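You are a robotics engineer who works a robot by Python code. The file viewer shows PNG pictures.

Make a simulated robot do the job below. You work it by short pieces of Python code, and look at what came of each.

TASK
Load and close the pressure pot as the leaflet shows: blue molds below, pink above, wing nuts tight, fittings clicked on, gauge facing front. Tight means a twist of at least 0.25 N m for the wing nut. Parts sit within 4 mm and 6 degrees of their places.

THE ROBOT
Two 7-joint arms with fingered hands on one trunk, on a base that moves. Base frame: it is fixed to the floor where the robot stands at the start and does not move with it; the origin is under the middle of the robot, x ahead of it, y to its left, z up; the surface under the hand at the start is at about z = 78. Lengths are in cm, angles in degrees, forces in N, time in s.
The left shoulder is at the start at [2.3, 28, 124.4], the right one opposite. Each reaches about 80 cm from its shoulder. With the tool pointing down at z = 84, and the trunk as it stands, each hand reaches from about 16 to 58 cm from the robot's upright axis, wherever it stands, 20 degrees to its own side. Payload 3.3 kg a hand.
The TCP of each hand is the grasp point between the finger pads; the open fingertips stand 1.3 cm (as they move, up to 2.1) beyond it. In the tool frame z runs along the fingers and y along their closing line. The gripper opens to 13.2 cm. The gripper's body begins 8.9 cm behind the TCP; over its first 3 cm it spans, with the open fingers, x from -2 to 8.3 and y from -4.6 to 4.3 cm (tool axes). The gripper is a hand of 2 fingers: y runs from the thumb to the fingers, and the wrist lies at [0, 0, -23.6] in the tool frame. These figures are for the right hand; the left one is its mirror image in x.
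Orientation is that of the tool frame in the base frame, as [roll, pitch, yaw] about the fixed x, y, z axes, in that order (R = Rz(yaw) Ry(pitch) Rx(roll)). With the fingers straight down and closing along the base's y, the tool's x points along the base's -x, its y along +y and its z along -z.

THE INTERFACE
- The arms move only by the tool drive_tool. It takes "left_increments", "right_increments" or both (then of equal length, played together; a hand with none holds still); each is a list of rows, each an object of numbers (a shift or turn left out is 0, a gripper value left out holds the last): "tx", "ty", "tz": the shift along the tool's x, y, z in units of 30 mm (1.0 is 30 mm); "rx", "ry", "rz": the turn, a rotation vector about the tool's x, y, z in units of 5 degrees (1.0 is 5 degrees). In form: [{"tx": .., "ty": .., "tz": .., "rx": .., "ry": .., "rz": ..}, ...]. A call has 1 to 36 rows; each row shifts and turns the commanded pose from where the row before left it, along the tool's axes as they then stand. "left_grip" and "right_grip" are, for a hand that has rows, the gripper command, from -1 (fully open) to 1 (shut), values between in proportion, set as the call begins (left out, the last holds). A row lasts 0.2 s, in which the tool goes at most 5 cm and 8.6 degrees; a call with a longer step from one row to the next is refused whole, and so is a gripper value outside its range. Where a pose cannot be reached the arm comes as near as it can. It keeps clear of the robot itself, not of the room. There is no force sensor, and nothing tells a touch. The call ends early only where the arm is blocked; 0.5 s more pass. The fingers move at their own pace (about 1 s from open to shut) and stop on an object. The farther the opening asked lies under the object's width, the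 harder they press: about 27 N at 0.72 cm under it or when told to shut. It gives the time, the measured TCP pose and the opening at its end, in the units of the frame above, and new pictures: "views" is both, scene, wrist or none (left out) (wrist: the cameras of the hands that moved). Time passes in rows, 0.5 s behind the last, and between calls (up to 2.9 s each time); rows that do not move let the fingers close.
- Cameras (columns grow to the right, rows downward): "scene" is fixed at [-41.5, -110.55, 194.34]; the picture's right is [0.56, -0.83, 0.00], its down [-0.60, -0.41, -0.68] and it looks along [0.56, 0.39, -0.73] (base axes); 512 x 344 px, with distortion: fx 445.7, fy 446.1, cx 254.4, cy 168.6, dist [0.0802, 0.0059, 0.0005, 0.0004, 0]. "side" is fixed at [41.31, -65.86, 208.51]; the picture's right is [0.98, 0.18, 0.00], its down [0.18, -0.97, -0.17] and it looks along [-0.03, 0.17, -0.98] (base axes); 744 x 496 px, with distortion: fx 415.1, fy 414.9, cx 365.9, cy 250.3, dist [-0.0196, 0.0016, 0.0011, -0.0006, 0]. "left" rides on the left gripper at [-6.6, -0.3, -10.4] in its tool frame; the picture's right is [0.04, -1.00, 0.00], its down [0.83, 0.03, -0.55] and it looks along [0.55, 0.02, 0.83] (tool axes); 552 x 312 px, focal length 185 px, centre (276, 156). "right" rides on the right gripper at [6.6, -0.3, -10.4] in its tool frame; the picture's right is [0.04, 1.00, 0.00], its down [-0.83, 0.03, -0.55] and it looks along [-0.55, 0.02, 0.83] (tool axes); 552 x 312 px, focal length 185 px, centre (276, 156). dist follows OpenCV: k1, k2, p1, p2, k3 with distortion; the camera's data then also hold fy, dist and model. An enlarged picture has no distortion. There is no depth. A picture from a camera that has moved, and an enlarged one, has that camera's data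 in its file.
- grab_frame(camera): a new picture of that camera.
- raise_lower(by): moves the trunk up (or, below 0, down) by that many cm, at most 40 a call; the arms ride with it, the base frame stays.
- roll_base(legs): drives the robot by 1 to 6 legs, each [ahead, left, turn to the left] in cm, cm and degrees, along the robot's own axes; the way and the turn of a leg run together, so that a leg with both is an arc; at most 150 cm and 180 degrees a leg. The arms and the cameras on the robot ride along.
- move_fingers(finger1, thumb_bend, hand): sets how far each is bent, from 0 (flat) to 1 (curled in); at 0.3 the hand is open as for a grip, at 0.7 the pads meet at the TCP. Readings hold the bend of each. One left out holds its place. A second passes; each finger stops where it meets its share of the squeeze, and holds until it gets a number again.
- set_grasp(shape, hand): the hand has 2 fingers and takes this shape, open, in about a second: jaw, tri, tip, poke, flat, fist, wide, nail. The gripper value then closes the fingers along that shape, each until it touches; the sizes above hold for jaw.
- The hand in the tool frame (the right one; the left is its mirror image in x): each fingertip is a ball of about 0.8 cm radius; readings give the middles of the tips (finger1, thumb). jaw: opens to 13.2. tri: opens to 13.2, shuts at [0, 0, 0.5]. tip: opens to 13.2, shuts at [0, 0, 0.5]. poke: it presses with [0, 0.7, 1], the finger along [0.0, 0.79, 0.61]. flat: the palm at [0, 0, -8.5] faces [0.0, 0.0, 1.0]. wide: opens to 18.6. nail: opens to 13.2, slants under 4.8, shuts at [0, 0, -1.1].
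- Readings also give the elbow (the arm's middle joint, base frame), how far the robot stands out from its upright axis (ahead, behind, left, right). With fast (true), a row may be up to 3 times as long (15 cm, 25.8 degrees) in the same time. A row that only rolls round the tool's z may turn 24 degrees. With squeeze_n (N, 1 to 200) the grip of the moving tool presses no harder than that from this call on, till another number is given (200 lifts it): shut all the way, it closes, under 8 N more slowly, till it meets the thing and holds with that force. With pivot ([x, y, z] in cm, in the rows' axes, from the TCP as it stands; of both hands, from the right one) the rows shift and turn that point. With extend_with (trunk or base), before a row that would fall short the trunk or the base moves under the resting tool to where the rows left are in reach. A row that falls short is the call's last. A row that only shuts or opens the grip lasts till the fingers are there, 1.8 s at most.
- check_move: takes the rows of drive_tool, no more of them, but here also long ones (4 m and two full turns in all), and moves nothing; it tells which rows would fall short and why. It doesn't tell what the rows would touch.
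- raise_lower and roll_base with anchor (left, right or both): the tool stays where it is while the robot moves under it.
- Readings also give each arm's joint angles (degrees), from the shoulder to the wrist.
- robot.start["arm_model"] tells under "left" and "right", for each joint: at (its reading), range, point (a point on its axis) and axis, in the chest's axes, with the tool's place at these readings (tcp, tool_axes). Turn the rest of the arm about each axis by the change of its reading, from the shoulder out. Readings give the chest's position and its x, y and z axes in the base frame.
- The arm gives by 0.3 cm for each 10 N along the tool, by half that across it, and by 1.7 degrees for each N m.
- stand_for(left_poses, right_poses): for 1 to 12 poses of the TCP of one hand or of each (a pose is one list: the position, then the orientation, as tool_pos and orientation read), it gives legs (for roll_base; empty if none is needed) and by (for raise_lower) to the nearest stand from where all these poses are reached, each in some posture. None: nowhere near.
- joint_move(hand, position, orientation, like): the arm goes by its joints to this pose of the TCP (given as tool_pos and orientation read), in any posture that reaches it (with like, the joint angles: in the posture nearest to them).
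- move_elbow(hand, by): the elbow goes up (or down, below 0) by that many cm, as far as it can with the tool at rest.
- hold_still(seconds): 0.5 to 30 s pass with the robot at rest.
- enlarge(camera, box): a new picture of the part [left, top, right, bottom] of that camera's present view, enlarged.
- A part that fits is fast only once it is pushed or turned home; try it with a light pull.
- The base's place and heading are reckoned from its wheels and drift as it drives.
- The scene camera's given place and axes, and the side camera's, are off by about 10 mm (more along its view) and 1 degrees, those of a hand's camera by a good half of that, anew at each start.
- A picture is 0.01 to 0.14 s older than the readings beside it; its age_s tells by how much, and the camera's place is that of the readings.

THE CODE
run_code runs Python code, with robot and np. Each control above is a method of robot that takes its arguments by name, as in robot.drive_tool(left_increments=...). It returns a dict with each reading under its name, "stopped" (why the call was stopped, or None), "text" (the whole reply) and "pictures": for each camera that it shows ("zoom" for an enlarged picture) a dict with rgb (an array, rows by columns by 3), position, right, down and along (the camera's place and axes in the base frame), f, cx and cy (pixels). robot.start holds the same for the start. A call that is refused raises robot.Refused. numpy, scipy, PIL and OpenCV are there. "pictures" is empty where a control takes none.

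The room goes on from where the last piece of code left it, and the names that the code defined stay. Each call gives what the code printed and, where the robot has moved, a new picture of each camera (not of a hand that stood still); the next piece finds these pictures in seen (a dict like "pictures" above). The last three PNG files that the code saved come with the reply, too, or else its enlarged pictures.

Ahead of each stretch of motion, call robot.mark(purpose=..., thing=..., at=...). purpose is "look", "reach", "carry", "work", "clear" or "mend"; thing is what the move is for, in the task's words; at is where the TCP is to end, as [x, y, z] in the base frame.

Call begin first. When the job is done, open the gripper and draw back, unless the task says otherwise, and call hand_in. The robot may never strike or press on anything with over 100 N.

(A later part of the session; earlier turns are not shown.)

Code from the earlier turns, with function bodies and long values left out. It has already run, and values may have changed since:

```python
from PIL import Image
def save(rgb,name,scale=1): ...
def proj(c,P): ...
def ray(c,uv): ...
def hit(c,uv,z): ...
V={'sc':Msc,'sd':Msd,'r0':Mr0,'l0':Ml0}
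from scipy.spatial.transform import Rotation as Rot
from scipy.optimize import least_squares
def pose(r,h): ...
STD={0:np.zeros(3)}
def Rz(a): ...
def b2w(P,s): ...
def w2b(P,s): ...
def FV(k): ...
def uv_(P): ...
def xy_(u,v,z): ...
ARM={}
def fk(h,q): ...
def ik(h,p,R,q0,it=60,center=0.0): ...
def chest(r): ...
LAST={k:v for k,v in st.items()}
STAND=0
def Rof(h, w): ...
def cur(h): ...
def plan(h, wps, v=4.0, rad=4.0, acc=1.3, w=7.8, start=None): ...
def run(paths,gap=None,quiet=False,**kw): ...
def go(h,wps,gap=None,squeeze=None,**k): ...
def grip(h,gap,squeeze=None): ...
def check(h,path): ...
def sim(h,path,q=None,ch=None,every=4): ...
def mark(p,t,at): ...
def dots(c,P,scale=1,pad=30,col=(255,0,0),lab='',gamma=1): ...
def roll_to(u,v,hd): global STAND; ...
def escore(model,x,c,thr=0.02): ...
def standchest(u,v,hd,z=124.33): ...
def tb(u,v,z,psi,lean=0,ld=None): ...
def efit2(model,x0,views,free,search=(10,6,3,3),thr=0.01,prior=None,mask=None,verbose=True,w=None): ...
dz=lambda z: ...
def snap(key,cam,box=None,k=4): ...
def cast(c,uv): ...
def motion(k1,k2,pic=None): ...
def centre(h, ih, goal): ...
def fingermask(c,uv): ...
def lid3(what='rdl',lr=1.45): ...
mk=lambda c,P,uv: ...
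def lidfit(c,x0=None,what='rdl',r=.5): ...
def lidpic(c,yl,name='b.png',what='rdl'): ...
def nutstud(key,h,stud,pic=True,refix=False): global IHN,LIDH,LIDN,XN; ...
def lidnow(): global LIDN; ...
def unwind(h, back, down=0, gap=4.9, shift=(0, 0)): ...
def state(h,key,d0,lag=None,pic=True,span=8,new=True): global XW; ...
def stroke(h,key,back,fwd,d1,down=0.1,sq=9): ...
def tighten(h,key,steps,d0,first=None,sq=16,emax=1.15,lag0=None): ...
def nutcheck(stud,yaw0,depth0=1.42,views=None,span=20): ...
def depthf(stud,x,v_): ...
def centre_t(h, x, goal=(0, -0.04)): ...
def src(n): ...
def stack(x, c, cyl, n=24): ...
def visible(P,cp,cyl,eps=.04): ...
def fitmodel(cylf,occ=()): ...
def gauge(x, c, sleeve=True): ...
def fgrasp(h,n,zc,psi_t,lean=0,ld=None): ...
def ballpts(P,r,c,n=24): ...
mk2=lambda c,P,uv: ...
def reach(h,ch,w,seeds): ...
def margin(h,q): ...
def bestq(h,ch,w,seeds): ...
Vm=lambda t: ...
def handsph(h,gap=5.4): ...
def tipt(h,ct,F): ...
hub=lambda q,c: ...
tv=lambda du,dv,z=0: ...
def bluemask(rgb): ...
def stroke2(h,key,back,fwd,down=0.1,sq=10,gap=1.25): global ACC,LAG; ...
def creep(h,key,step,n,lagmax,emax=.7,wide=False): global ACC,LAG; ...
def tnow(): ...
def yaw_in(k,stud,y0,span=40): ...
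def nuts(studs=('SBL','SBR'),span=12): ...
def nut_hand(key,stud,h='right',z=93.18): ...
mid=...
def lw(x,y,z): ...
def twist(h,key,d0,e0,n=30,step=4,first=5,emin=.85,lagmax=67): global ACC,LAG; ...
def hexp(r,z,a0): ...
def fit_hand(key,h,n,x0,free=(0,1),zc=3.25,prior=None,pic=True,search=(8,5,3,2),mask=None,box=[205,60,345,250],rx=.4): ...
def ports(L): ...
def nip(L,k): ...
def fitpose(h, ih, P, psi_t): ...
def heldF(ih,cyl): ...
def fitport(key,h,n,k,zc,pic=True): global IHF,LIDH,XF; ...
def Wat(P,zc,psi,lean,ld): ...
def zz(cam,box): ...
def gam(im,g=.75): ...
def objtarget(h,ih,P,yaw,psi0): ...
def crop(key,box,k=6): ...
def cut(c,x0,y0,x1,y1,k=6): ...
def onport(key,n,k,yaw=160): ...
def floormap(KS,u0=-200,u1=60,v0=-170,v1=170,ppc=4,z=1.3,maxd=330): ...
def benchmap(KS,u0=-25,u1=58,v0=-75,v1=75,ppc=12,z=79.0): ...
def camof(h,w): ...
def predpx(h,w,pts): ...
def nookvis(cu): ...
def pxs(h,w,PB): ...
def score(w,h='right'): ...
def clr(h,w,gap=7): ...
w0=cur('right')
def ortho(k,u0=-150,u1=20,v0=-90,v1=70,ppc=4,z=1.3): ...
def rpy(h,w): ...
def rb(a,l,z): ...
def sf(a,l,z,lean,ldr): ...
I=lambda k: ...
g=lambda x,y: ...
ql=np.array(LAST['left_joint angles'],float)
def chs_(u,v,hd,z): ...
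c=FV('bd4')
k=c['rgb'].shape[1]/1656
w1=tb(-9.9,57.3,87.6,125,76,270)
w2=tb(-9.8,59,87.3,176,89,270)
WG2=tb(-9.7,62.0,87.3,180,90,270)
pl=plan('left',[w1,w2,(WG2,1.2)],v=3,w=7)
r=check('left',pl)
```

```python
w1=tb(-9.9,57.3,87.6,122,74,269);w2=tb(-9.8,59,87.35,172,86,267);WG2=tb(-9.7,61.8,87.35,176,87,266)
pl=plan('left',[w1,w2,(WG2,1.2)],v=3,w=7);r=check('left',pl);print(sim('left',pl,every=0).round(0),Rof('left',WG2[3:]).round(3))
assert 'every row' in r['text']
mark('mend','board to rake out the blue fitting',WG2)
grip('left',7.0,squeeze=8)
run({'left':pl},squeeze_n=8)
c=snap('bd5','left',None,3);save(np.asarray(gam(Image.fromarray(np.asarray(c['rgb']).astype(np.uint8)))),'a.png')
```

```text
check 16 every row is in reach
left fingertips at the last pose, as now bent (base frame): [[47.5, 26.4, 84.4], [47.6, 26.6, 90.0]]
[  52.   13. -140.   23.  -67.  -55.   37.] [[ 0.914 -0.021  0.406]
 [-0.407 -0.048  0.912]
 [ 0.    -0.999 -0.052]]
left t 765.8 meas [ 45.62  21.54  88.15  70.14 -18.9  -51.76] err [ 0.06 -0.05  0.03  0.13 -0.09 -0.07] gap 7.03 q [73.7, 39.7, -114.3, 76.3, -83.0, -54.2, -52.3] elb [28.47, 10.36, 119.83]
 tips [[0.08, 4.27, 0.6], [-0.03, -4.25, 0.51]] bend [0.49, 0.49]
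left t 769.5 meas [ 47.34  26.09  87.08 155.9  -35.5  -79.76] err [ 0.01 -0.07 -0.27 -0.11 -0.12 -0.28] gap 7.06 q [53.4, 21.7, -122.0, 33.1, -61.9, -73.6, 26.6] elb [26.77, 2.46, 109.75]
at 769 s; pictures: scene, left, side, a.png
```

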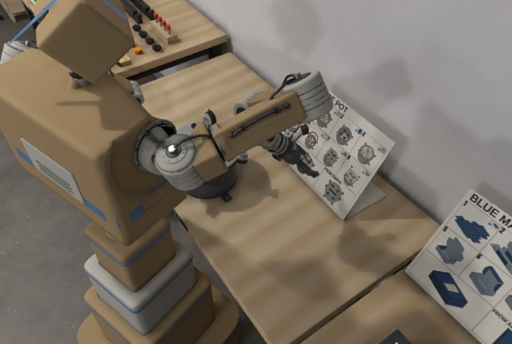

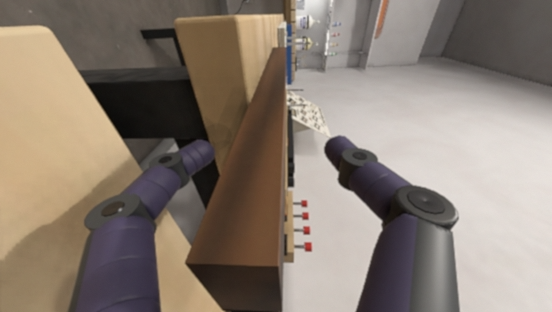

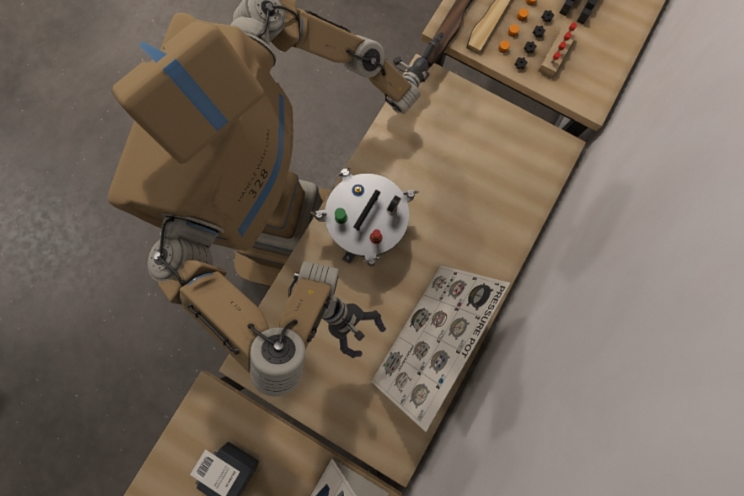

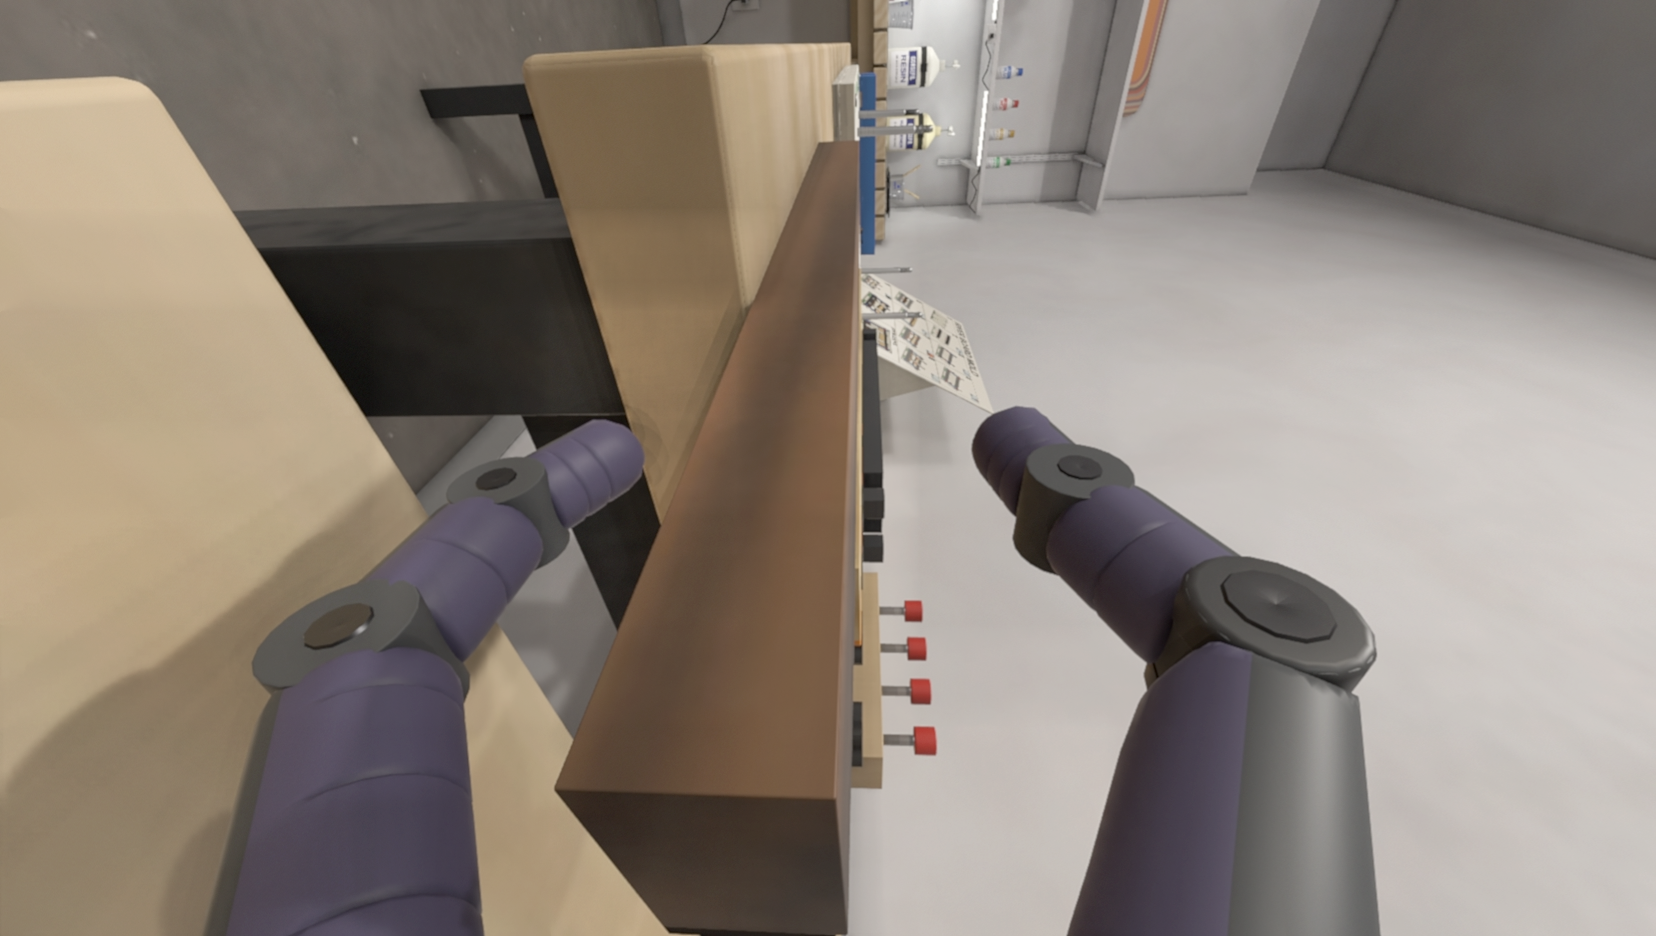

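```python
c=FV('bd5');k=c['rgb'].shape[1]/1656;cp=np.array(c['position']);EU=xy_(1,0,0)-xy_(0,0,0);EV=xy_(0,1,0)-xy_(0,0,0)
def onu(c,uv,u): d=ray(c,uv);cp=np.array(c['position']);return cp+d*((u-uv_(cp)[0])/(d@EU))
p,R=pose(LAST,'left');tl=lambda P:R.T@(w2b(P,STAND)-p)
for n,px,u in [('near bot',(556,790),-12.02),('near top',(836,798),-12.02),('far bot',(818,142),-12.4),('far top',(853,141),-12.4),('end far bot',(668,928),-8.4),('end far top',(846,932),-8.4)]:
    P=onu(c,np.array(px)*k,u);print(n,uv_(P).round(2),tl(P).round(2))
print(uv_(cp).round(2),uv_(b2w(p,STAND)).round(2))
```

```text
near bot [-12.02  54.44  85.84] [-1.83  1.59 -7.37]
near top [-12.02  54.45  88.02] [-1.84 -0.58 -7.47]
far bot [-12.4   87.23  85.9 ] [-4.51 -0.   25.27]
far top [-12.4   87.02  87.8 ] [-4.5  -1.89 24.97]
end far bot [-8.4  54.44 85.92] [ 1.78  1.49 -7.13]
end far top [-8.4  54.48 88.  ] [ 1.77 -0.59 -7.19]
[-16.52  52.63  88.24] [-9.67 61.73 87.08]
at 769 s; pictures: none, as the robot has not moved
```

```python
w=cur('left')+dz(3.5)
mark('mend','board to rake out the blue fitting',w)
grip('left',1.35,squeeze=22)
go('left',[(w,.8)],squeeze=22)
c=snap('bd6','left',None,3);save(np.asarray(gam(Image.fromarray(np.asarray(c['rgb']).astype(np.uint8)))),'a.png');print(LAST['left_fingertips'])
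```

```text
left t 771.2 meas [ 47.36  26.09  87.07 155.91 -35.38 -79.48] err [ 0.03 -0.07 -0.28 -0.11  0.01 -0.  ] gap 1.83 q [53.5, 21.8, -122.1, 33.3, -62.0, -73.6, 26.6] elb [26.77, 2.46, 109.75]
 tips [[0.01, 1.75, 0.4], [0.01, -1.64, 0.36]] bend [0.65, 0.65]
left t 772.7 meas [ 47.46  26.03  90.67 155.9  -35.4  -79.14] err [ 0.13 -0.13 -0.18 -0.12 -0.02  0.34] gap 1.88 q [58.0, 28.3, -114.2, 46.0, -77.4, -81.8, 35.6] elb [27.38, 5.09, 112.52]
[[-0.02, 1.54, 0.46], [0.01, -1.64, 0.36]]
at 773 s; pictures: scene, left, side, a.png
```

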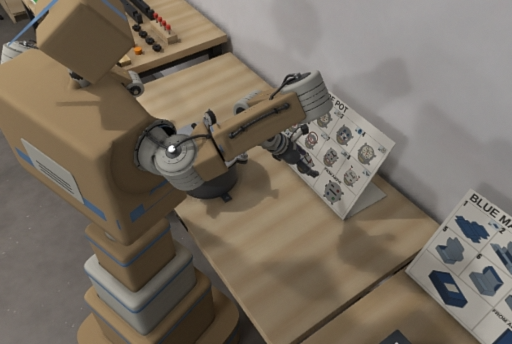

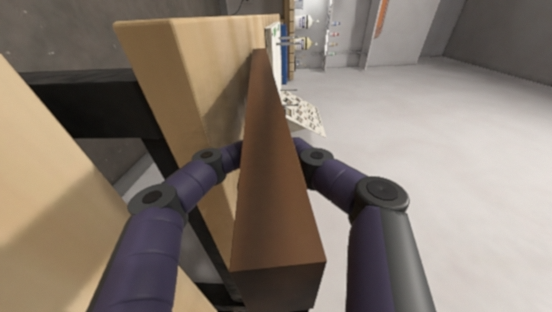

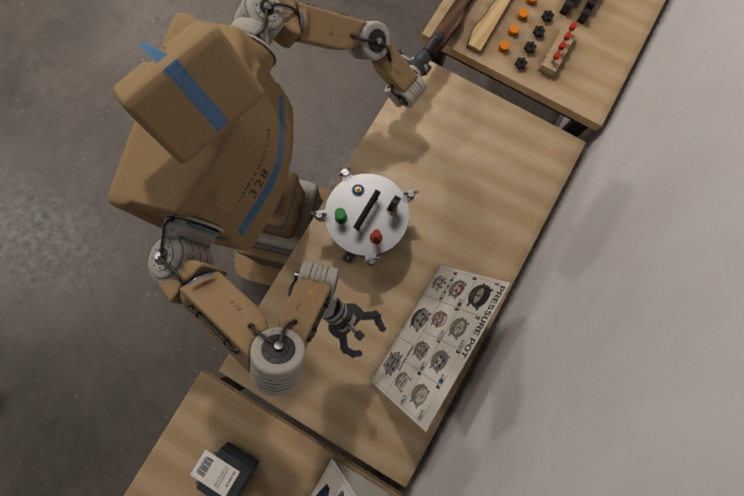

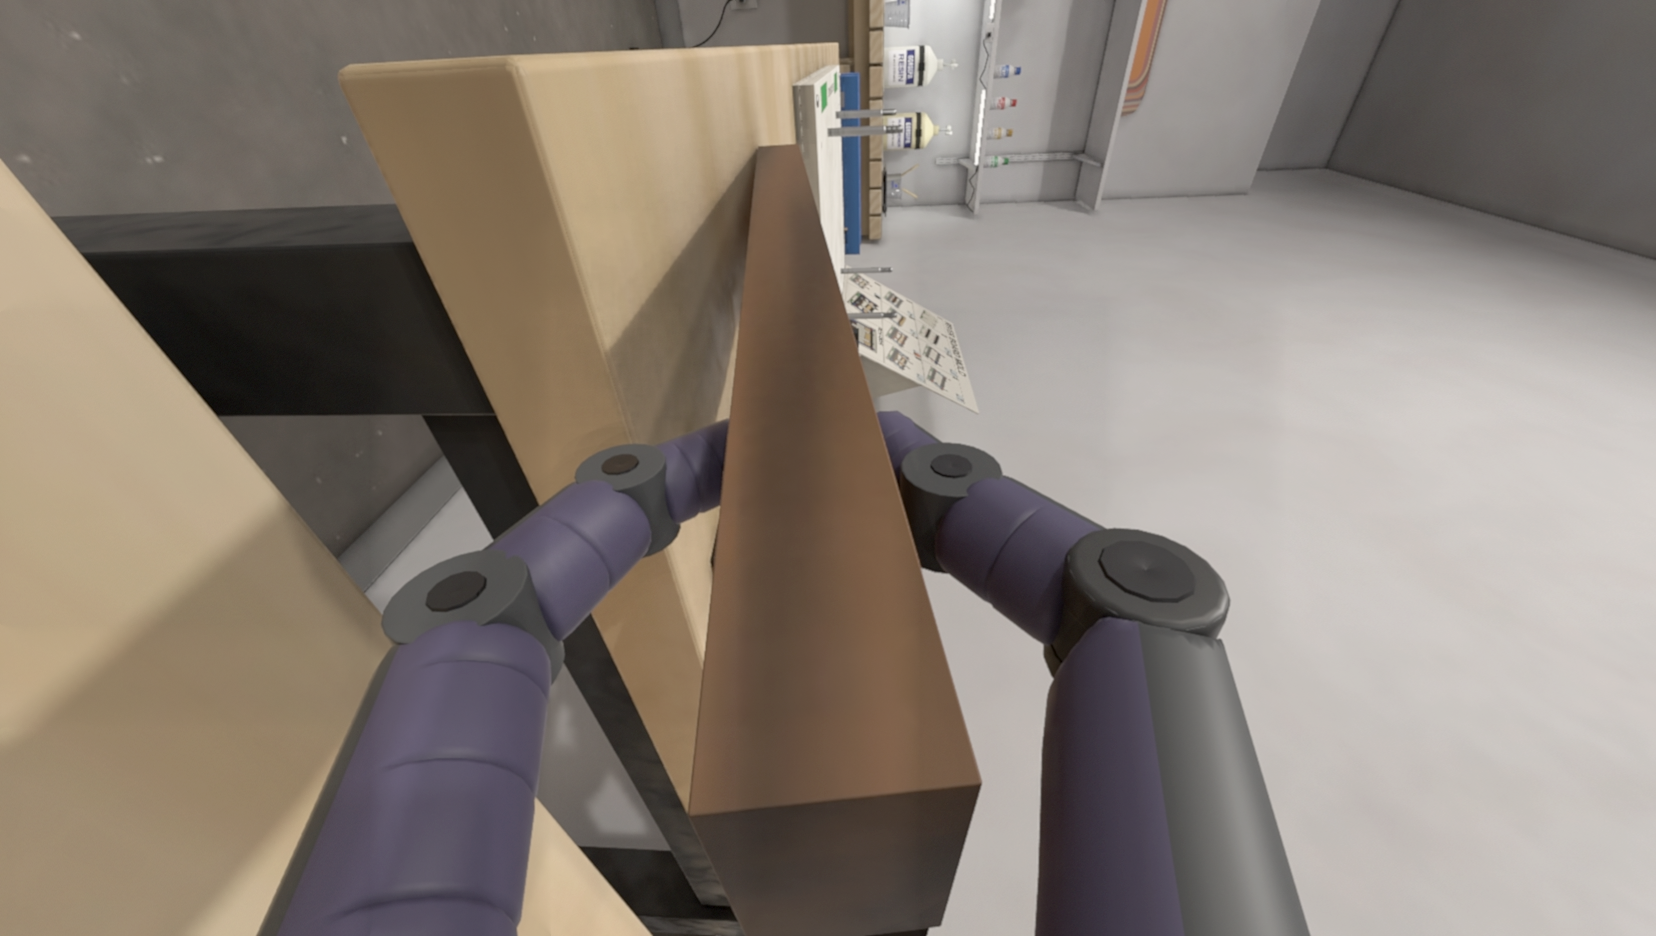

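```python
BL,BT,BW=32.7,2.12,3.9
def tcm(key):   # camera in the tool frame
    c=dict(FV(key));p,R=V[key]['tool'];Rw=Rz(STD[V[key]['stand']][2])@R;pw=b2w(p,STD[V[key]['stand']]) if False else b2w(p,V[key]['stand'])
    c['position']=Rw.T@(np.array(c['position'])-pw)
    for a in('right','down','along'): c[a]=Rw.T@np.array(c[a])
    return c
def bpts(x,P): return x[:3]+np.array(P,float)@Rot.from_rotvec(x[3:6],degrees=True).as_matrix().T   # board frame: origin on the side face's rear edge, mid thickness
BC=np.array([(0,BT/2,0),(0,-BT/2,0),(0,BT/2,BL),(0,-BT/2,BL),(BW,BT/2,0),(BW,-BT/2,0)])
def bpnp(key,px,W=1656,x0=None):
    c=tcm(key);k=c['rgb'].shape[1]/W;px=np.array(px,float)*k
    s=least_squares(lambda x:(proj(c,bpts(x,BC[:len(px)]))-px).ravel(),np.array([-1.8,0,-7.4,0,-4,0.]) if x0 is None else x0);return s.x,np.abs(s.fun).max()
XB,e=bpnp('bd5',[(556,790),(836,798),(818,142),(853,141),(668,928),(846,932)]);print(XB.round(2),e)
XB,e=bpnp('bd6',[(691,814),(982,784),(756,146),(799,144),(742,945),(941,925)][:4]);print(XB.round(2),e)
w=tb(-10.2,60.5,92.3,176,96,266);pl=plan('left',[(w,1)],w=3);r=check('left',pl);print(sim('left',pl,every=0).round(0))
assert 'every row' in r['text']
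mark('mend','board to rake out the blue fitting',w)
run({'left':pl},squeeze_n=22)
c=snap('bd7','left',None,3);save(np.asarray(gam(Image.fromarray(np.asarray(c['rgb']).astype(np.uint8)))),'a.png');print(LAST['left_fingertips'])
```

```text
[-1.88  0.49 -7.43  2.48 -4.73  0.04] 4.507814162572231
[-1.99 -0.6  -7.55 -4.91 -4.33  0.69] 1.804309710634925
check 13 every row is in reach
left fingertips at the last pose, as now bent (base frame): [[46.7, 25.6, 90.6], [46.6, 25.3, 93.8]]
[  53.   22. -111.   33.  -78.  -90.   37.]
left t 775.5 meas [ 46.49  24.96  92.21 156.43 -38.77 -87.61] err [ 0.07 -0.15 -0.09  0.42  0.28  0.09] gap 1.89 q [51.3, 28.1, -101.9, 41.8, -70.2, -99.0, 26.6] elb [26.37, 5.18, 110.53]
[[-0.02, 1.54, 0.46], [0.01, -1.64, 0.36]]
at 776 s; pictures: scene, left, side, a.png
```

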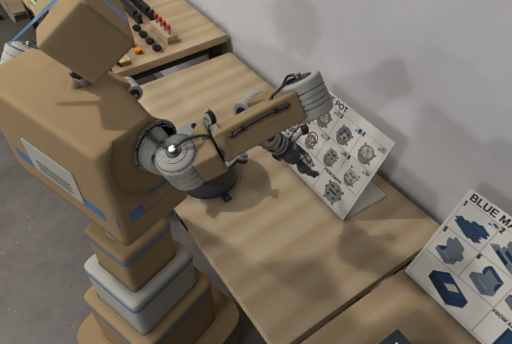

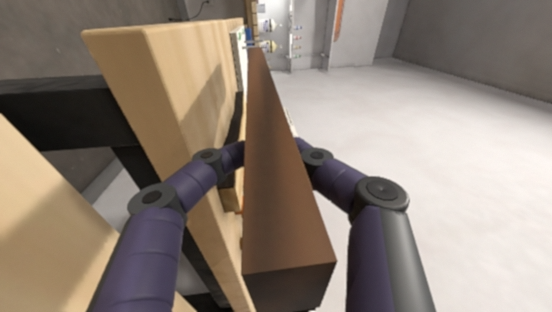

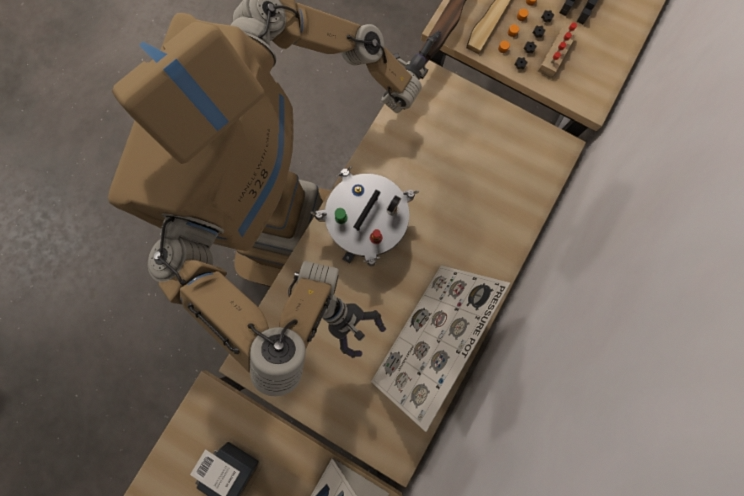

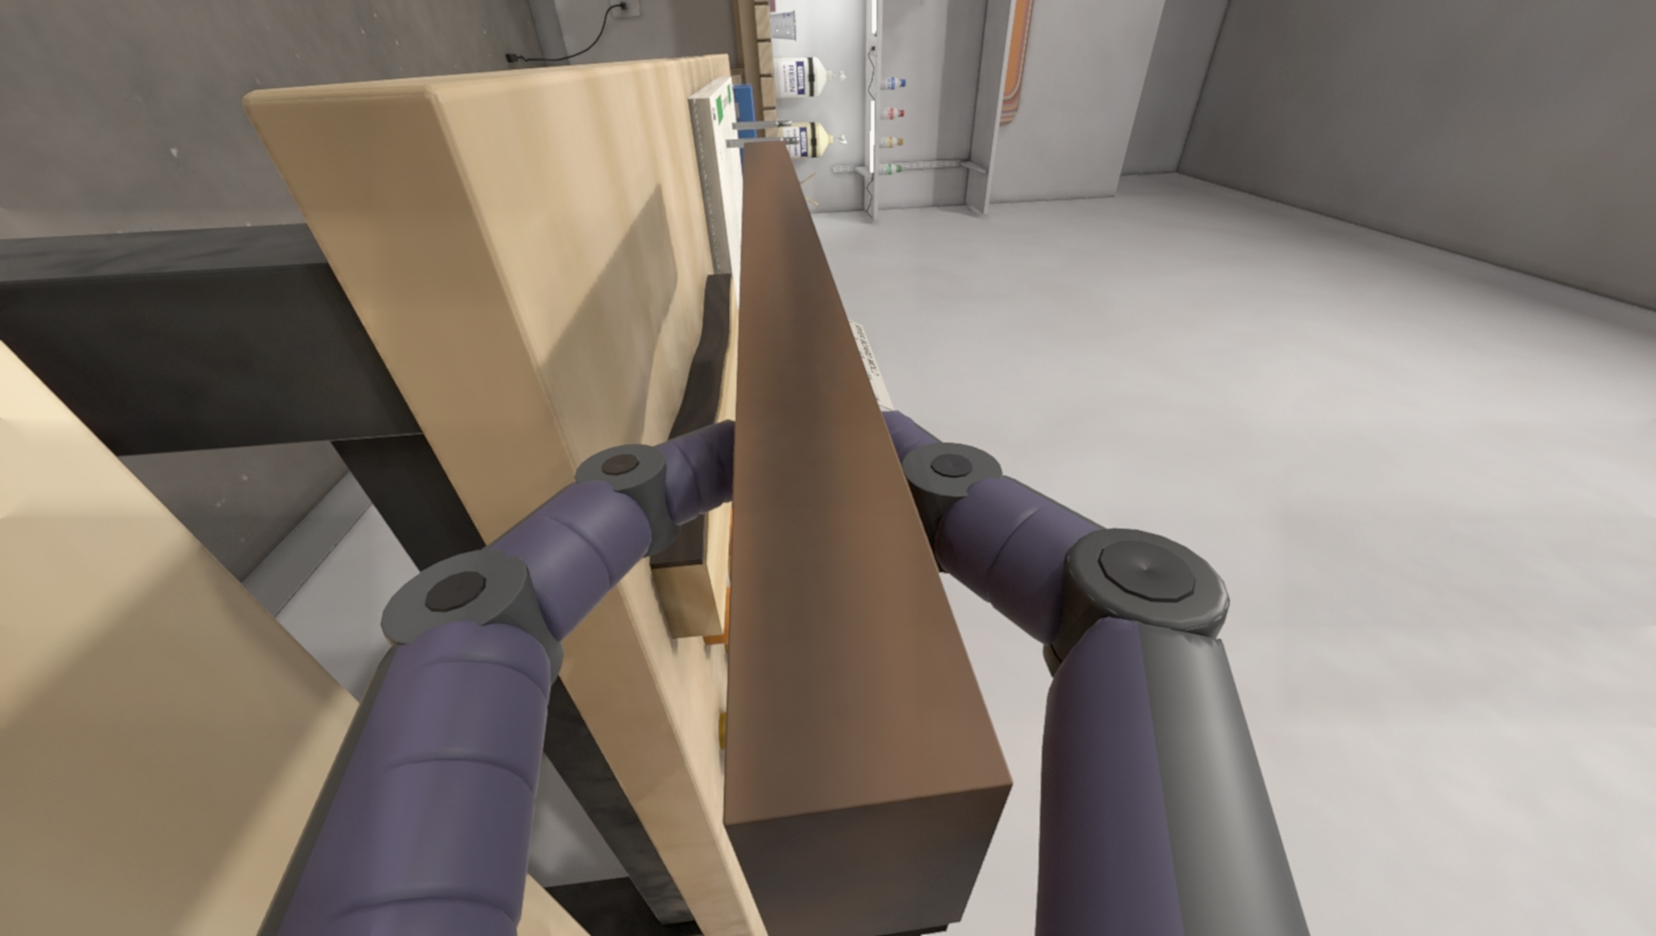

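```python
XB,e=bpnp('bd7',[(724,823),(1013,784),(744,143),(784,141)]);print(XB.round(2),e)
TIP=lambda x:bpts(x,[(BW/2,0,BL)])[0]
print('tip in tool',TIP(XB).round(2))
```

```text
[-1.96 -0.84 -7.57 -6.56 -4.68  0.75] 0.1863194850553782
tip in tool [-2.7   2.91 24.97]
at 776 s; pictures: none, as the robot has not moved
```

```python
def T2B(P): return w2b(xy_(*P),STAND)
def rakepose(tip,hd,pitch,xb=None):   # tool waypoint: board tip at table point, board heading hd, board pitch below level
    xb=XB if xb is None else xb;w=tb(0,0,0,hd+xb[4]+90,90-(pitch+xb[3]),hd+xb[4]+180);w[:3]=T2B(tip)-Rof('left',w[3:])@TIP(xb);return w
def family(h,ch,w,seed,j=2,vals=None):
    cp,cR=ch;m=ARM[h];out=[]
    for v_ in (np.arange(-145,146,20.) if vals is None else vals):
        L0,H0=m['lo'].copy(),m['hi'].copy();m['lo'][j]=v_-.01;m['hi'][j]=v_+.01;m['lo'][6]=-720;m['hi'][6]=720
        try:
            for s_ in seed:
                s_=np.array(s_,float);s_[j]=v_;q,e=ik(h,cR.T@(w[:3]-cp),cR.T@Rof(h,w[3:]),s_,it=80)
                if e<.1: out.append(q);break
        finally: m['lo'],m['hi']=L0,H0
    return out
def armpts(h,ch,q):
    p,R,P,A=fk(h,q);return uv_(b2w(ch[0]+np.vstack([P,p])@ch[1].T,STAND))
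BOX={'slab':([-16.3,-61.5,74],[49,62,78.1]),'rail':([-12,-60,67.5],[45,60,74]),'legF':([-12,-60.5,0],[-7,-55.5,74]),'legR':([42.5,-60.5,0],[47.5,-55.5,74]),'str':([-12,-60,15],[47,-56,26])}
def dbox(P,b): return np.linalg.norm(np.maximum(0,np.maximum(np.array(b[0])-P,P-np.array(b[1]))),axis=-1)
def armclear(A):
    t=np.linspace(0,1,25)[:,None];P=np.vstack([A[a]+t*(A[b]-A[a]) for a,b in[(1,2),(2,3),(3,4),(4,5),(5,7)]]);return {k:round(float(dbox(P,b).min()),1) for k,b in BOX.items()}
def stand_sh(su,sv,hd,z=72):
    c=chs_(0,0,hd,z);s=uv_(b2w(c[0]+c[1]@ARM['left']['pt'][1],STAND));return su-s[0],sv-s[1]
for hd in(-90,-65):
    u_,v_=stand_sh(-26,-38,hd);ch=chs_(u_,v_,hd,72);w=rakepose((48,-51,2.5),-10,43);print('hd',hd,'base',round(u_,1),round(v_,1),'TCP',uv_(b2w(w[:3],STAND)).round(1))
    for q in family('left',ch,w,[[20,45,0,40,0,0,0],[60,30,0,40,0,0,90],[-20,45,0,40,0,0,-90]]):
        A=armpts('left',ch,q);print(q.round(0),'elbow',A[3].round(0),armclear(A))
```

```text
hd -90 base -54.3 -32.9 TCP [ 29.6 -49.   19.7]
[  44.   61. -145.   47.    1.  -34.   17.] elbow [ -1. -45.  58.] {'slab': 6.1, 'rail': 2.7, 'legF': 11.5, 'legR': 14.5, 'str': 7.0}
[  35.   65. -125.   47.    4.  -34.    2.] elbow [ -1. -43.  58.] {'slab': 5.9, 'rail': 2.4, 'legF': 13.4, 'legR': 14.5, 'str': 7.0}
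[  25.   66. -105.   47.    7.  -33.  -11.] elbow [ -0. -41.  58.] {'slab': 5.8, 'rail': 2.3, 'legF': 15.0, 'legR': 14.5, 'str': 7.0}
[ 14.  66. -85.  47.   9. -32. -22.] elbow [ -0. -39.  58.] {'slab': 5.9, 'rail': 2.5, 'legF': 16.4, 'legR': 14.5, 'str': 7.0}
[  3.  65. -65.  47.  10. -30. -34.] elbow [ -1. -38.  57.] {'slab': 6.1, 'rail': 2.8, 'legF': 17.8, 'legR': 14.5, 'str': 7.0}
[ -6.  62. -45.  47.  12. -28. -48.] elbow [ -1. -36.  56.] {'slab': 6.5, 'rail': 3.4, 'legF': 18.8, 'legR': 14.5, 'str': 7.0}
[-12.  56. -25.  46.  12. -25. -64.] elbow [ -2. -34.  55.] {'slab': 7.0, 'rail': 4.3, 'legF': 19.8, 'legR': 14.5, 'str': 7.0}
[-14.  49.  -5.  47.  12. -22. -83.] elbow [ -4. -33.  53.] {'slab': 7.8, 'rail': 5.7, 'legF': 20.3, 'legR': 14.5, 'str': 7.1}
[ -12.   41.   15.   47.   10.  -19. -105.] elbow [ -6. -33.  51.] {'slab': 8.6, 'rail': 7.4, 'legF': 19.6, 'legR': 14.5, 'str': 7.0}
[  -7.   33.   35.   47.    6.  -16. -128.] elbow [ -9. -34.  48.] {'slab': 9.3, 'rail': 9.1, 'legF': 18.6, 'legR': 14.5, 'str': 7.0}
[   0.   26.   55.   47.    1.  -15. -152.] elbow [-11. -36.  47.] {'slab': 9.7, 'rail': 10.4, 'legF': 17.1, 'legR': 14.5, 'str': 7.0}
[  9.  23.  75.  47.  -4. -15. 185.] elbow [-12. -39.  46.] {'slab': 9.8, 'rail': 11.1, 'legF': 15.2, 'legR': 14.5, 'str': 7.0}
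[ 19.  22.  95.  47.  -8. -17. 161.] elbow [-13. -42.  46.] {'slab': 9.8, 'rail': 11.2, 'legF': 12.8, 'legR': 14.5, 'str': 7.0}
[ 29.  24. 115.  47. -11. -21. 137.] elbow [-12. -46.  47.] {'slab': 9.7, 'rail': 10.7, 'legF': 9.8, 'legR': 14.5, 'str': 7.0}
[ 38.  29. 135.  46. -12. -25. 112.] elbow [-10. -48.  49.] {'slab': 9.4, 'rail': 9.4, 'legF': 7.2, 'legR': 14.5, 'str': 7.0}
hd -65 base -53.8 -45.4 TCP [ 29.6 -49.   19.7]
[  60.   52. -145.   47.    7.  -33.  -11.] elbow [ -0. -41.  58.] {'slab': 5.8, 'rail': 2.3, 'legF': 15.1, 'legR': 14.5, 'str': 7.0}
[  52.   56. -125.   47.   10.  -31.  -28.] elbow [ -1. -39.  57.] {'slab': 6.0, 'rail': 2.6, 'legF': 17.0, 'legR': 14.5, 'str': 7.0}
[  43.   58. -105.   47.   11.  -29.  -42.] elbow [ -1. -37.  57.] {'slab': 6.3, 'rail': 3.1, 'legF': 18.4, 'legR': 14.5, 'str': 7.0}
[ 34.  58. -85.  46.  12. -27. -55.] elbow [ -2. -35.  56.] {'slab': 6.7, 'rail': 3.7, 'legF': 19.3, 'legR': 14.5, 'str': 7.0}
[ 25.  56. -65.  46.  12. -24. -68.] elbow [ -3. -34.  54.] {'slab': 7.2, 'rail': 4.6, 'legF': 20.1, 'legR': 14.5, 'str': 7.0}
[ 17.  52. -45.  47.  12. -22. -83.] elbow [ -4. -33.  53.] {'slab': 7.8, 'rail': 5.7, 'legF': 20.3, 'legR': 14.5, 'str': 7.0}
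[ 12.  47. -25.  47.  11. -19. -99.] elbow [ -6. -33.  51.] {'slab': 8.4, 'rail': 7.0, 'legF': 19.8, 'legR': 14.5, 'str': 7.0}
[  10.   40.   -5.   47.    8.  -17. -118.] elbow [ -8. -33.  49.] {'slab': 9.0, 'rail': 8.4, 'legF': 19.1, 'legR': 14.5, 'str': 7.0}
[  11.   32.   15.   47.    4.  -15. -139.] elbow [-10. -35.  48.] {'slab': 9.5, 'rail': 9.7, 'legF': 18.0, 'legR': 14.5, 'str': 7.0}
[  15.   24.   35.   47.   -1.  -15. -161.] elbow [-12. -37.  46.] {'slab': 9.7, 'rail': 10.7, 'legF': 16.5, 'legR': 14.5, 'str': 7.0}
[  21.   18.   55.   47.   -5.  -16. -183.] elbow [-13. -40.  46.] {'slab': 9.8, 'rail': 11.2, 'legF': 14.5, 'legR': 14.5, 'str': 7.0}
[ 29.  14.  75.  47.  -9. -18. 155.] elbow [-13. -43.  46.] {'slab': 9.8, 'rail': 11.1, 'legF': 12.2, 'legR': 14.5, 'str': 7.0}
[ 38.  13.  95.  47. -12. -21. 132.] elbow [-12. -46.  48.] {'slab': 9.7, 'rail': 10.5, 'legF': 9.2, 'legR': 14.5, 'str': 7.0}
[ 47.  15. 115.  46. -12. -25. 109.] elbow [-10. -49.  50.] {'slab': 9.3, 'rail': 9.2, 'legF': 7.0, 'legR': 14.5, 'str': 7.0}
[ 56.  20. 135.  47. -11. -29.  84.] elbow [ -8. -50.  52.] {'slab': 8.6, 'rail': 7.3, 'legF': 5.9, 'legR': 14.5, 'str': 7.0}
at 776 s; pictures: none, as the robot has not moved
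```

```python
A=armpts('left',chest(LAST),np.array(LAST['left_joint angles']));print(A.round(1));S=A[1]
d=np.array([np.cos(np.radians(97))*np.cos(np.radians(40)),np.sin(np.radians(97))*np.cos(np.radians(40)),-np.sin(np.radians(40))])
WC=rakepose(S+d*99,97,42);print(WC.round(1),uv_(b2w(WC[:3],STAND)).round(1),cur('left').round(1))
pl=plan('left',[(tb(-24,62,92.5,178,95,268),3),tb(-34,66,89,180,80,270),WC],v=3.5,w=5,acc=.8,rad=6);print(len(pl));r=check('left',pl);sim('left',pl,every=2)
print([uv_(b2w(w_[:3]+Rof('left',w_[3:])@TIP(XB),STAND)).round(0).tolist() for w_ in pl[::2]])
```

```text
[[-37.2  12.1 128.1]
 [-39.1  18.4 128. ]
 [-34.5  24.1 123.2]
 [-22.6  35.1 110.5]
 [ -8.8  37.4  96.2]
 [-11.9  37.2  89.8]
 [-11.6  42.6  90.4]
 [-10.4  60.6  92.3]]
[ 18.9  50.8  81.3 162.3 -16.6 -52. ] [-44.9  75.2  81.3] [ 46.4  25.1  92.3 156.  -39.  -87.7]
17
check 17 every row is in reach
left fingertips at the last pose, as now bent (base frame): [[18.8, 50.1, 79.6], [19.3, 51.9, 82.2]]
0 [ 45.9  25.4  92.3 156.1 -38.9 -87.7] [  51.   29. -100.   43.  -72. -101.   28.] 0.0 elbow [ 26.   6. 110.]
2 [ 42.8  26.9  92.4 156.6 -38.  -87.8] [  44.   34.  -87.   48.  -82. -111.   35.] 0.01 elbow [ 24.   8. 110.]
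3 [ 40.3  28.1  92.4 157.  -37.3 -87.9] [  42.   36.  -88.   48.  -82. -111.   38.] 0.94 elbow [ 23.   9. 109.]
4 [ 37.7  29.4  92.4 157.4 -36.6 -87.9] [  40.   38.  -88.   49.  -82. -111.   40.] 1.78 elbow [ 21.  10. 109.]
5 [ 35.1  30.9  92.2 157.9 -35.5 -87.1] [  37.   44.  -86.   55.  -82. -111.   41.] 2.28 elbow [ 20.  13. 110.]
6 [ 32.6  32.6  91.7 158.4 -33.9 -85.2] [  34.   59.  -90.   83.  -49. -112.   13.] 0.0 elbow [ 16.  18. 114.]
8 [ 27.8  36.9  89.7 159.6 -29.2 -78. ] [  37.   66. -100.   87.  -53. -100.   24.] 0.0 elbow [ 14.  20. 116.]
10 [ 24.2  41.4  87.1 160.6 -24.7 -69.5] [  62.   61. -147.   84.  -52.  -78.   46.] 0.0 elbow [ 19.  19. 119.]
12 [ 21.6  46.   84.2 161.5 -20.7 -60.9] [  57.   76. -146.   81.    6.  -63.   -8.] 0.01 elbow [ 12.  23. 121.]
14 [ 19.6  49.4  82.1 162.1 -17.7 -54.5] [  53.   76. -146.   70.    6.  -47.   -3.] 0.0 elbow [ 12.  23. 121.]
16 [ 18.9  50.8  81.3 162.3 -16.6 -52. ] [  50.   75. -146.   65.    6.  -40.   -0.] 0.02 elbow [ 12.  23. 120.]
[[-12.0, 86.0, 92.0], [-15.0, 86.0, 92.0], [-21.0, 87.0, 92.0], [-28.0, 88.0, 90.0], [-34.0, 90.0, 84.0], [-39.0, 91.0, 77.0], [-44.0, 93.0, 71.0], [-47.0, 94.0, 66.0], [-48.0, 94.0, 64.0]]
at 776 s; pictures: scene, side
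```

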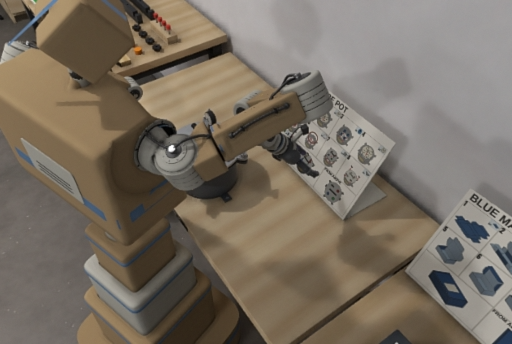

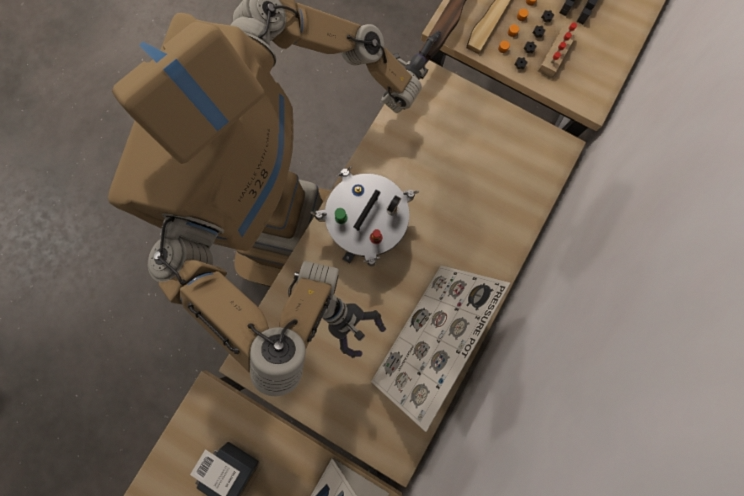

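```python
mark('mend','blue fitting',tb(-46,56,92,0))
roll_to(-69,-14,17)
ch=chest(LAST);A=armpts('left',ch,np.array(LAST['left_joint angles']));S=A[1];print(S.round(1))
def dirv(hd,p): return np.array([np.cos(np.radians(hd))*np.cos(np.radians(p)),np.sin(np.radians(hd))*np.cos(np.radians(p)),-np.sin(np.radians(p))])
for off,pit in [((36,-62),55),((42,-62),55),((40,-64),60),((46,-62),50)]:
    WC=rakepose(S+dirv(85,0)*off[0]+[0,0,off[1]],92,pit);print(off,pit,uv_(b2w(WC[:3],STAND)).round(1))
    for q in family('left',ch,WC,[[20,45,0,80,0,0,0],[60,30,0,80,0,0,90],[-20,45,0,80,0,-50,-90]],vals=[-100,-60,-20,20]): print('   ',q.round(0),round(margin('left',q)))
```

```text
leg [-35.91, 6.01, 0.22] goal [-34.3  -24.81   0.  ] -2.983199680596367
None [-33.62, -24.73, -2.9] [-69.4 -13.1   0. ]
left t 778.2 meas [ 11.67  33.08  91.99 156.53 -38.61 -87.67] err [0. 0. 0. 0. 0. 0.] gap 1.86 q [51.3, 28.2, -101.9, 41.9, -70.2, -99.0, 26.6] elb [-8.89, 13.48, 110.62]
right t 778.2 meas [  7.35 -62.34  99.89 -34.84 -36.66  21.26] err [0. 0. 0. 0. 0. 0.] gap 7.02 q [111.9, 30.4, -133.3, 129.8, -78.4, -40.9, -47.3] elb [-8.54, -67.54, 135.75]
[-74.6  13.9 127.9]
(36, -62) 55 [-69.4  35.3  86.6]
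    [  24.   75. -100.  140.   -2. -104.  -20.] 4
    [  -9.   73.  -60.  140.  -13. -104.  -21.] 4
    [ -36.   60.  -20.  140.  -35. -103.  -22.] 4
(42, -62) 55 [-68.9  41.2  86.6]
    [  26.   84. -100.  135.   10.  -89.  -34.] 9
    [-10.  83. -60. 135.   4. -89. -33.] 9
    [-42.  77. -20. 135. -10. -89. -31.] 9
    [-38.  35.  20. 134. -79. -91. -21.] 5
(40, -64) 60 [-69.   41.1  85.7]
    [  17.   82. -100.  134.   51.  -83.  -69.] 10
    [-18.  82. -60. 134.  40. -83. -65.] 10
    [-49.  76. -20. 134.  23. -83. -61.] 10
    [-47.  41.  20. 134. -53. -83. -39.] 10
(46, -62) 50 [-68.6  43.5  85.2]
    [  28.   81. -100.  128.   -3.  -91.  -22.] 16
    [ -5.  79. -60. 128. -17. -91. -17.] 16
    [-30.  68. -20. 127. -47. -92.  -7.] 17
    [-29.  -9.  20. 127.  52. -49. 175.] 14
at 778 s; pictures: scene, right, left, side
```

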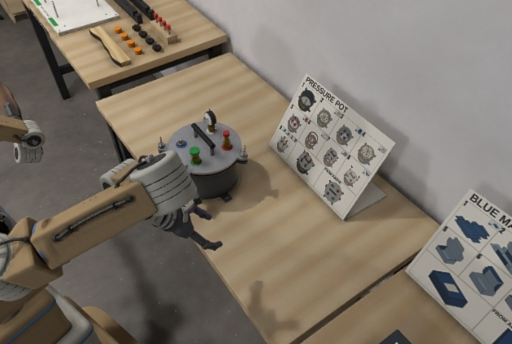

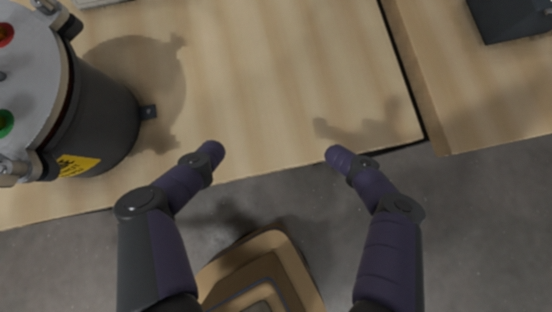

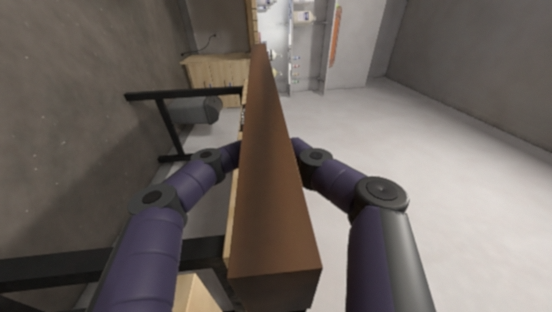

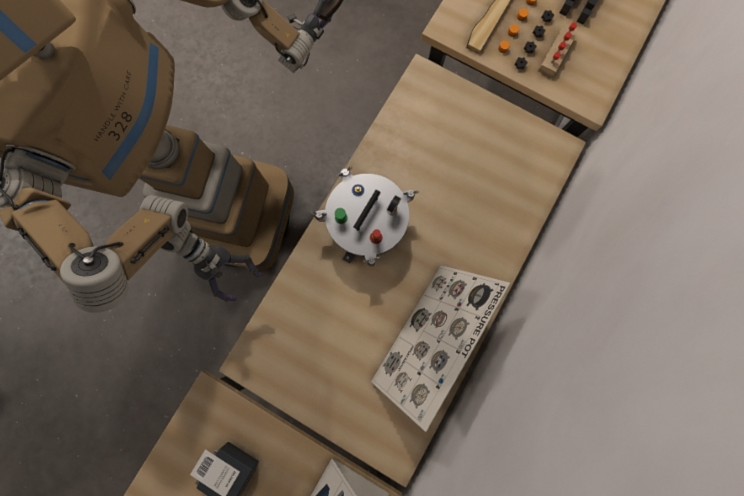

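```python
c=snap('bd8','left',None,3);save(np.asarray(gam(Image.fromarray(np.asarray(c['rgb']).astype(np.uint8)))),'a.png');print(LAST['left_fingertips'])
```

```text
[[0.04, 1.69, 0.48], [0.01, -1.64, 0.36]]
at 778 s; pictures: a.png
```

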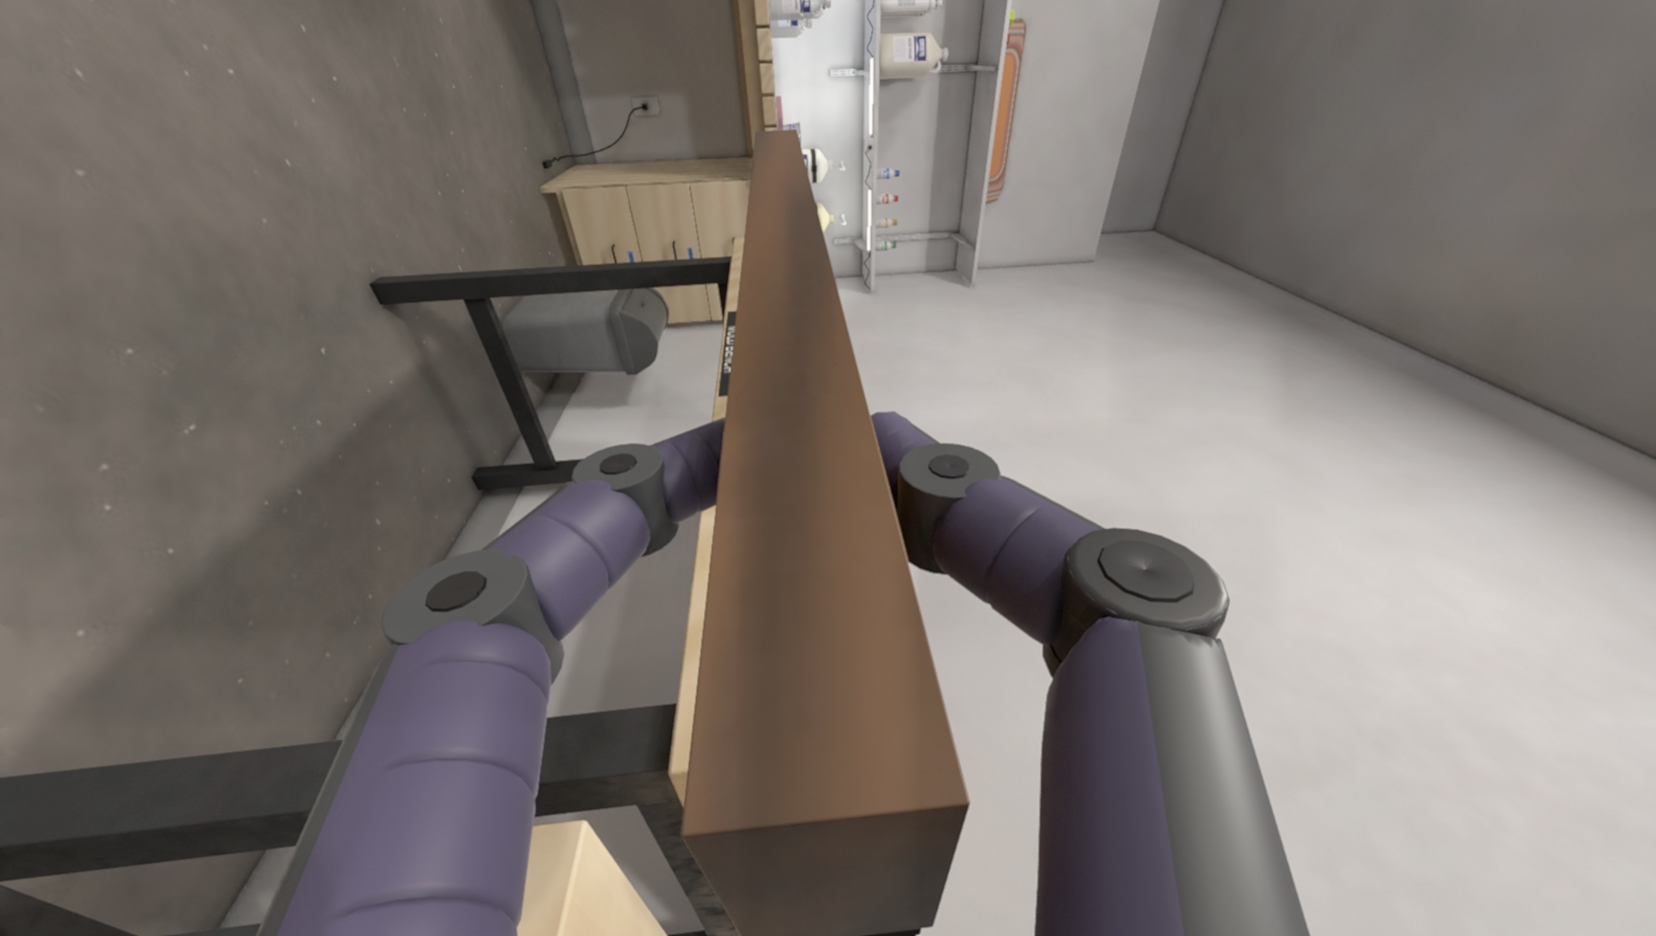

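```python
def bmodel(x,c):
    P=[];T=[]
    for a,b,n in[(0,2,30),(1,3,30),(0,1,10),(2,3,6),(0,4,5),(1,5,5)]:
        t=np.linspace(.06,.94,n)[:,None];t=t**1.8 if n==30 else t;A_,B_=bpts(x,BC[[a,b]]);P.append(A_+t*(B_-A_));T.append(np.tile((B_-A_)/np.linalg.norm(B_-A_),(n,1)))
    return np.vstack(P),np.vstack(T)
def bfit(key,pic=None):
    global XB
    c=tcm(key);piv=np.array([2,0,8.]);p0=bpts(XB,[piv])[0];best=(-1,None)
    for a in np.arange(-8,8.1,.5):
        for b in np.arange(-6,6.1,.5):
            x=XB.copy();x[3]+=a;x[4]+=b;x[:3]=p0-Rot.from_rotvec(x[3:6],degrees=True).apply(piv);s=escore(bmodel,x,c)
            if s>best[0]: best=(s,x)
    XB=efit2(bmodel,best[1],[c],range(6),search=(10,6,3,3),thr=.004,prior={5:1});print('board',XB.round(2),'tip',TIP(XB).round(1))
    if pic: dots(c,bmodel(XB,c)[0],800,pad=60,gamma=.7).save(pic)
XB,e=bpnp('bd8',[(683,835),(969,802),(757,131),(796,131)]);print(XB.round(2),e);bfit('bd8')
WC=rakepose(S+dirv(85,0)*46+[0,0,-61],92,50)
w0=cur('left');mid=(w0+WC)/2;mid[:3]+=w2b(xy_(0,3,0),STAND)-w2b(xy_(0,0,0),STAND)
pl=plan('left',[mid,WC],v=3,w=4.5,acc=.7);print(len(pl));r=check('left',pl);sim('left',pl,every=3)
assert 'every row' in r['text']
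mark('mend','blue fitting',WC)
run({'left':pl},squeeze_n=22)
snap('bd9','left',None,3);bfit('bd9','a.png')
```

```text
[-1.8  -0.52 -7.59 -4.69 -5.86 -0.61] 1.3331572037316732
Traceback (most recent call last):
  File "code361", line 15, in <module>
    XB,e=bpnp('bd8',[(683,835),(969,802),(757,131),(796,131)]);print(XB.round(2),e);bfit('bd8')
                                                                                    ~~~~^^^^^^^
  File "code361", line 11, in bfit
    x=XB.copy();x[3]+=a;x[4]+=b;x[:3]=p0-Rot.from_rotvec(x[3:6],degrees=True).apply(piv);s=escore(bmodel,x,c)
                                                                                           ~~~~~~^^^^^^^^^^^^
  File "code40", line 2, in escore
    P,T=model(x);uv=proj(c,P);t=proj(c,P+0.01*T)-uv;t/=np.linalg.norm(t,axis=1,keepdims=True)+1e-12;n=np.c_[-t[:,1],t[:,0]];G=0
        ~~~~~^^^
TypeError: bmodel() missing 1 required positional argument: 'c'
at 778 s; pictures: none, as the robot has not moved
```

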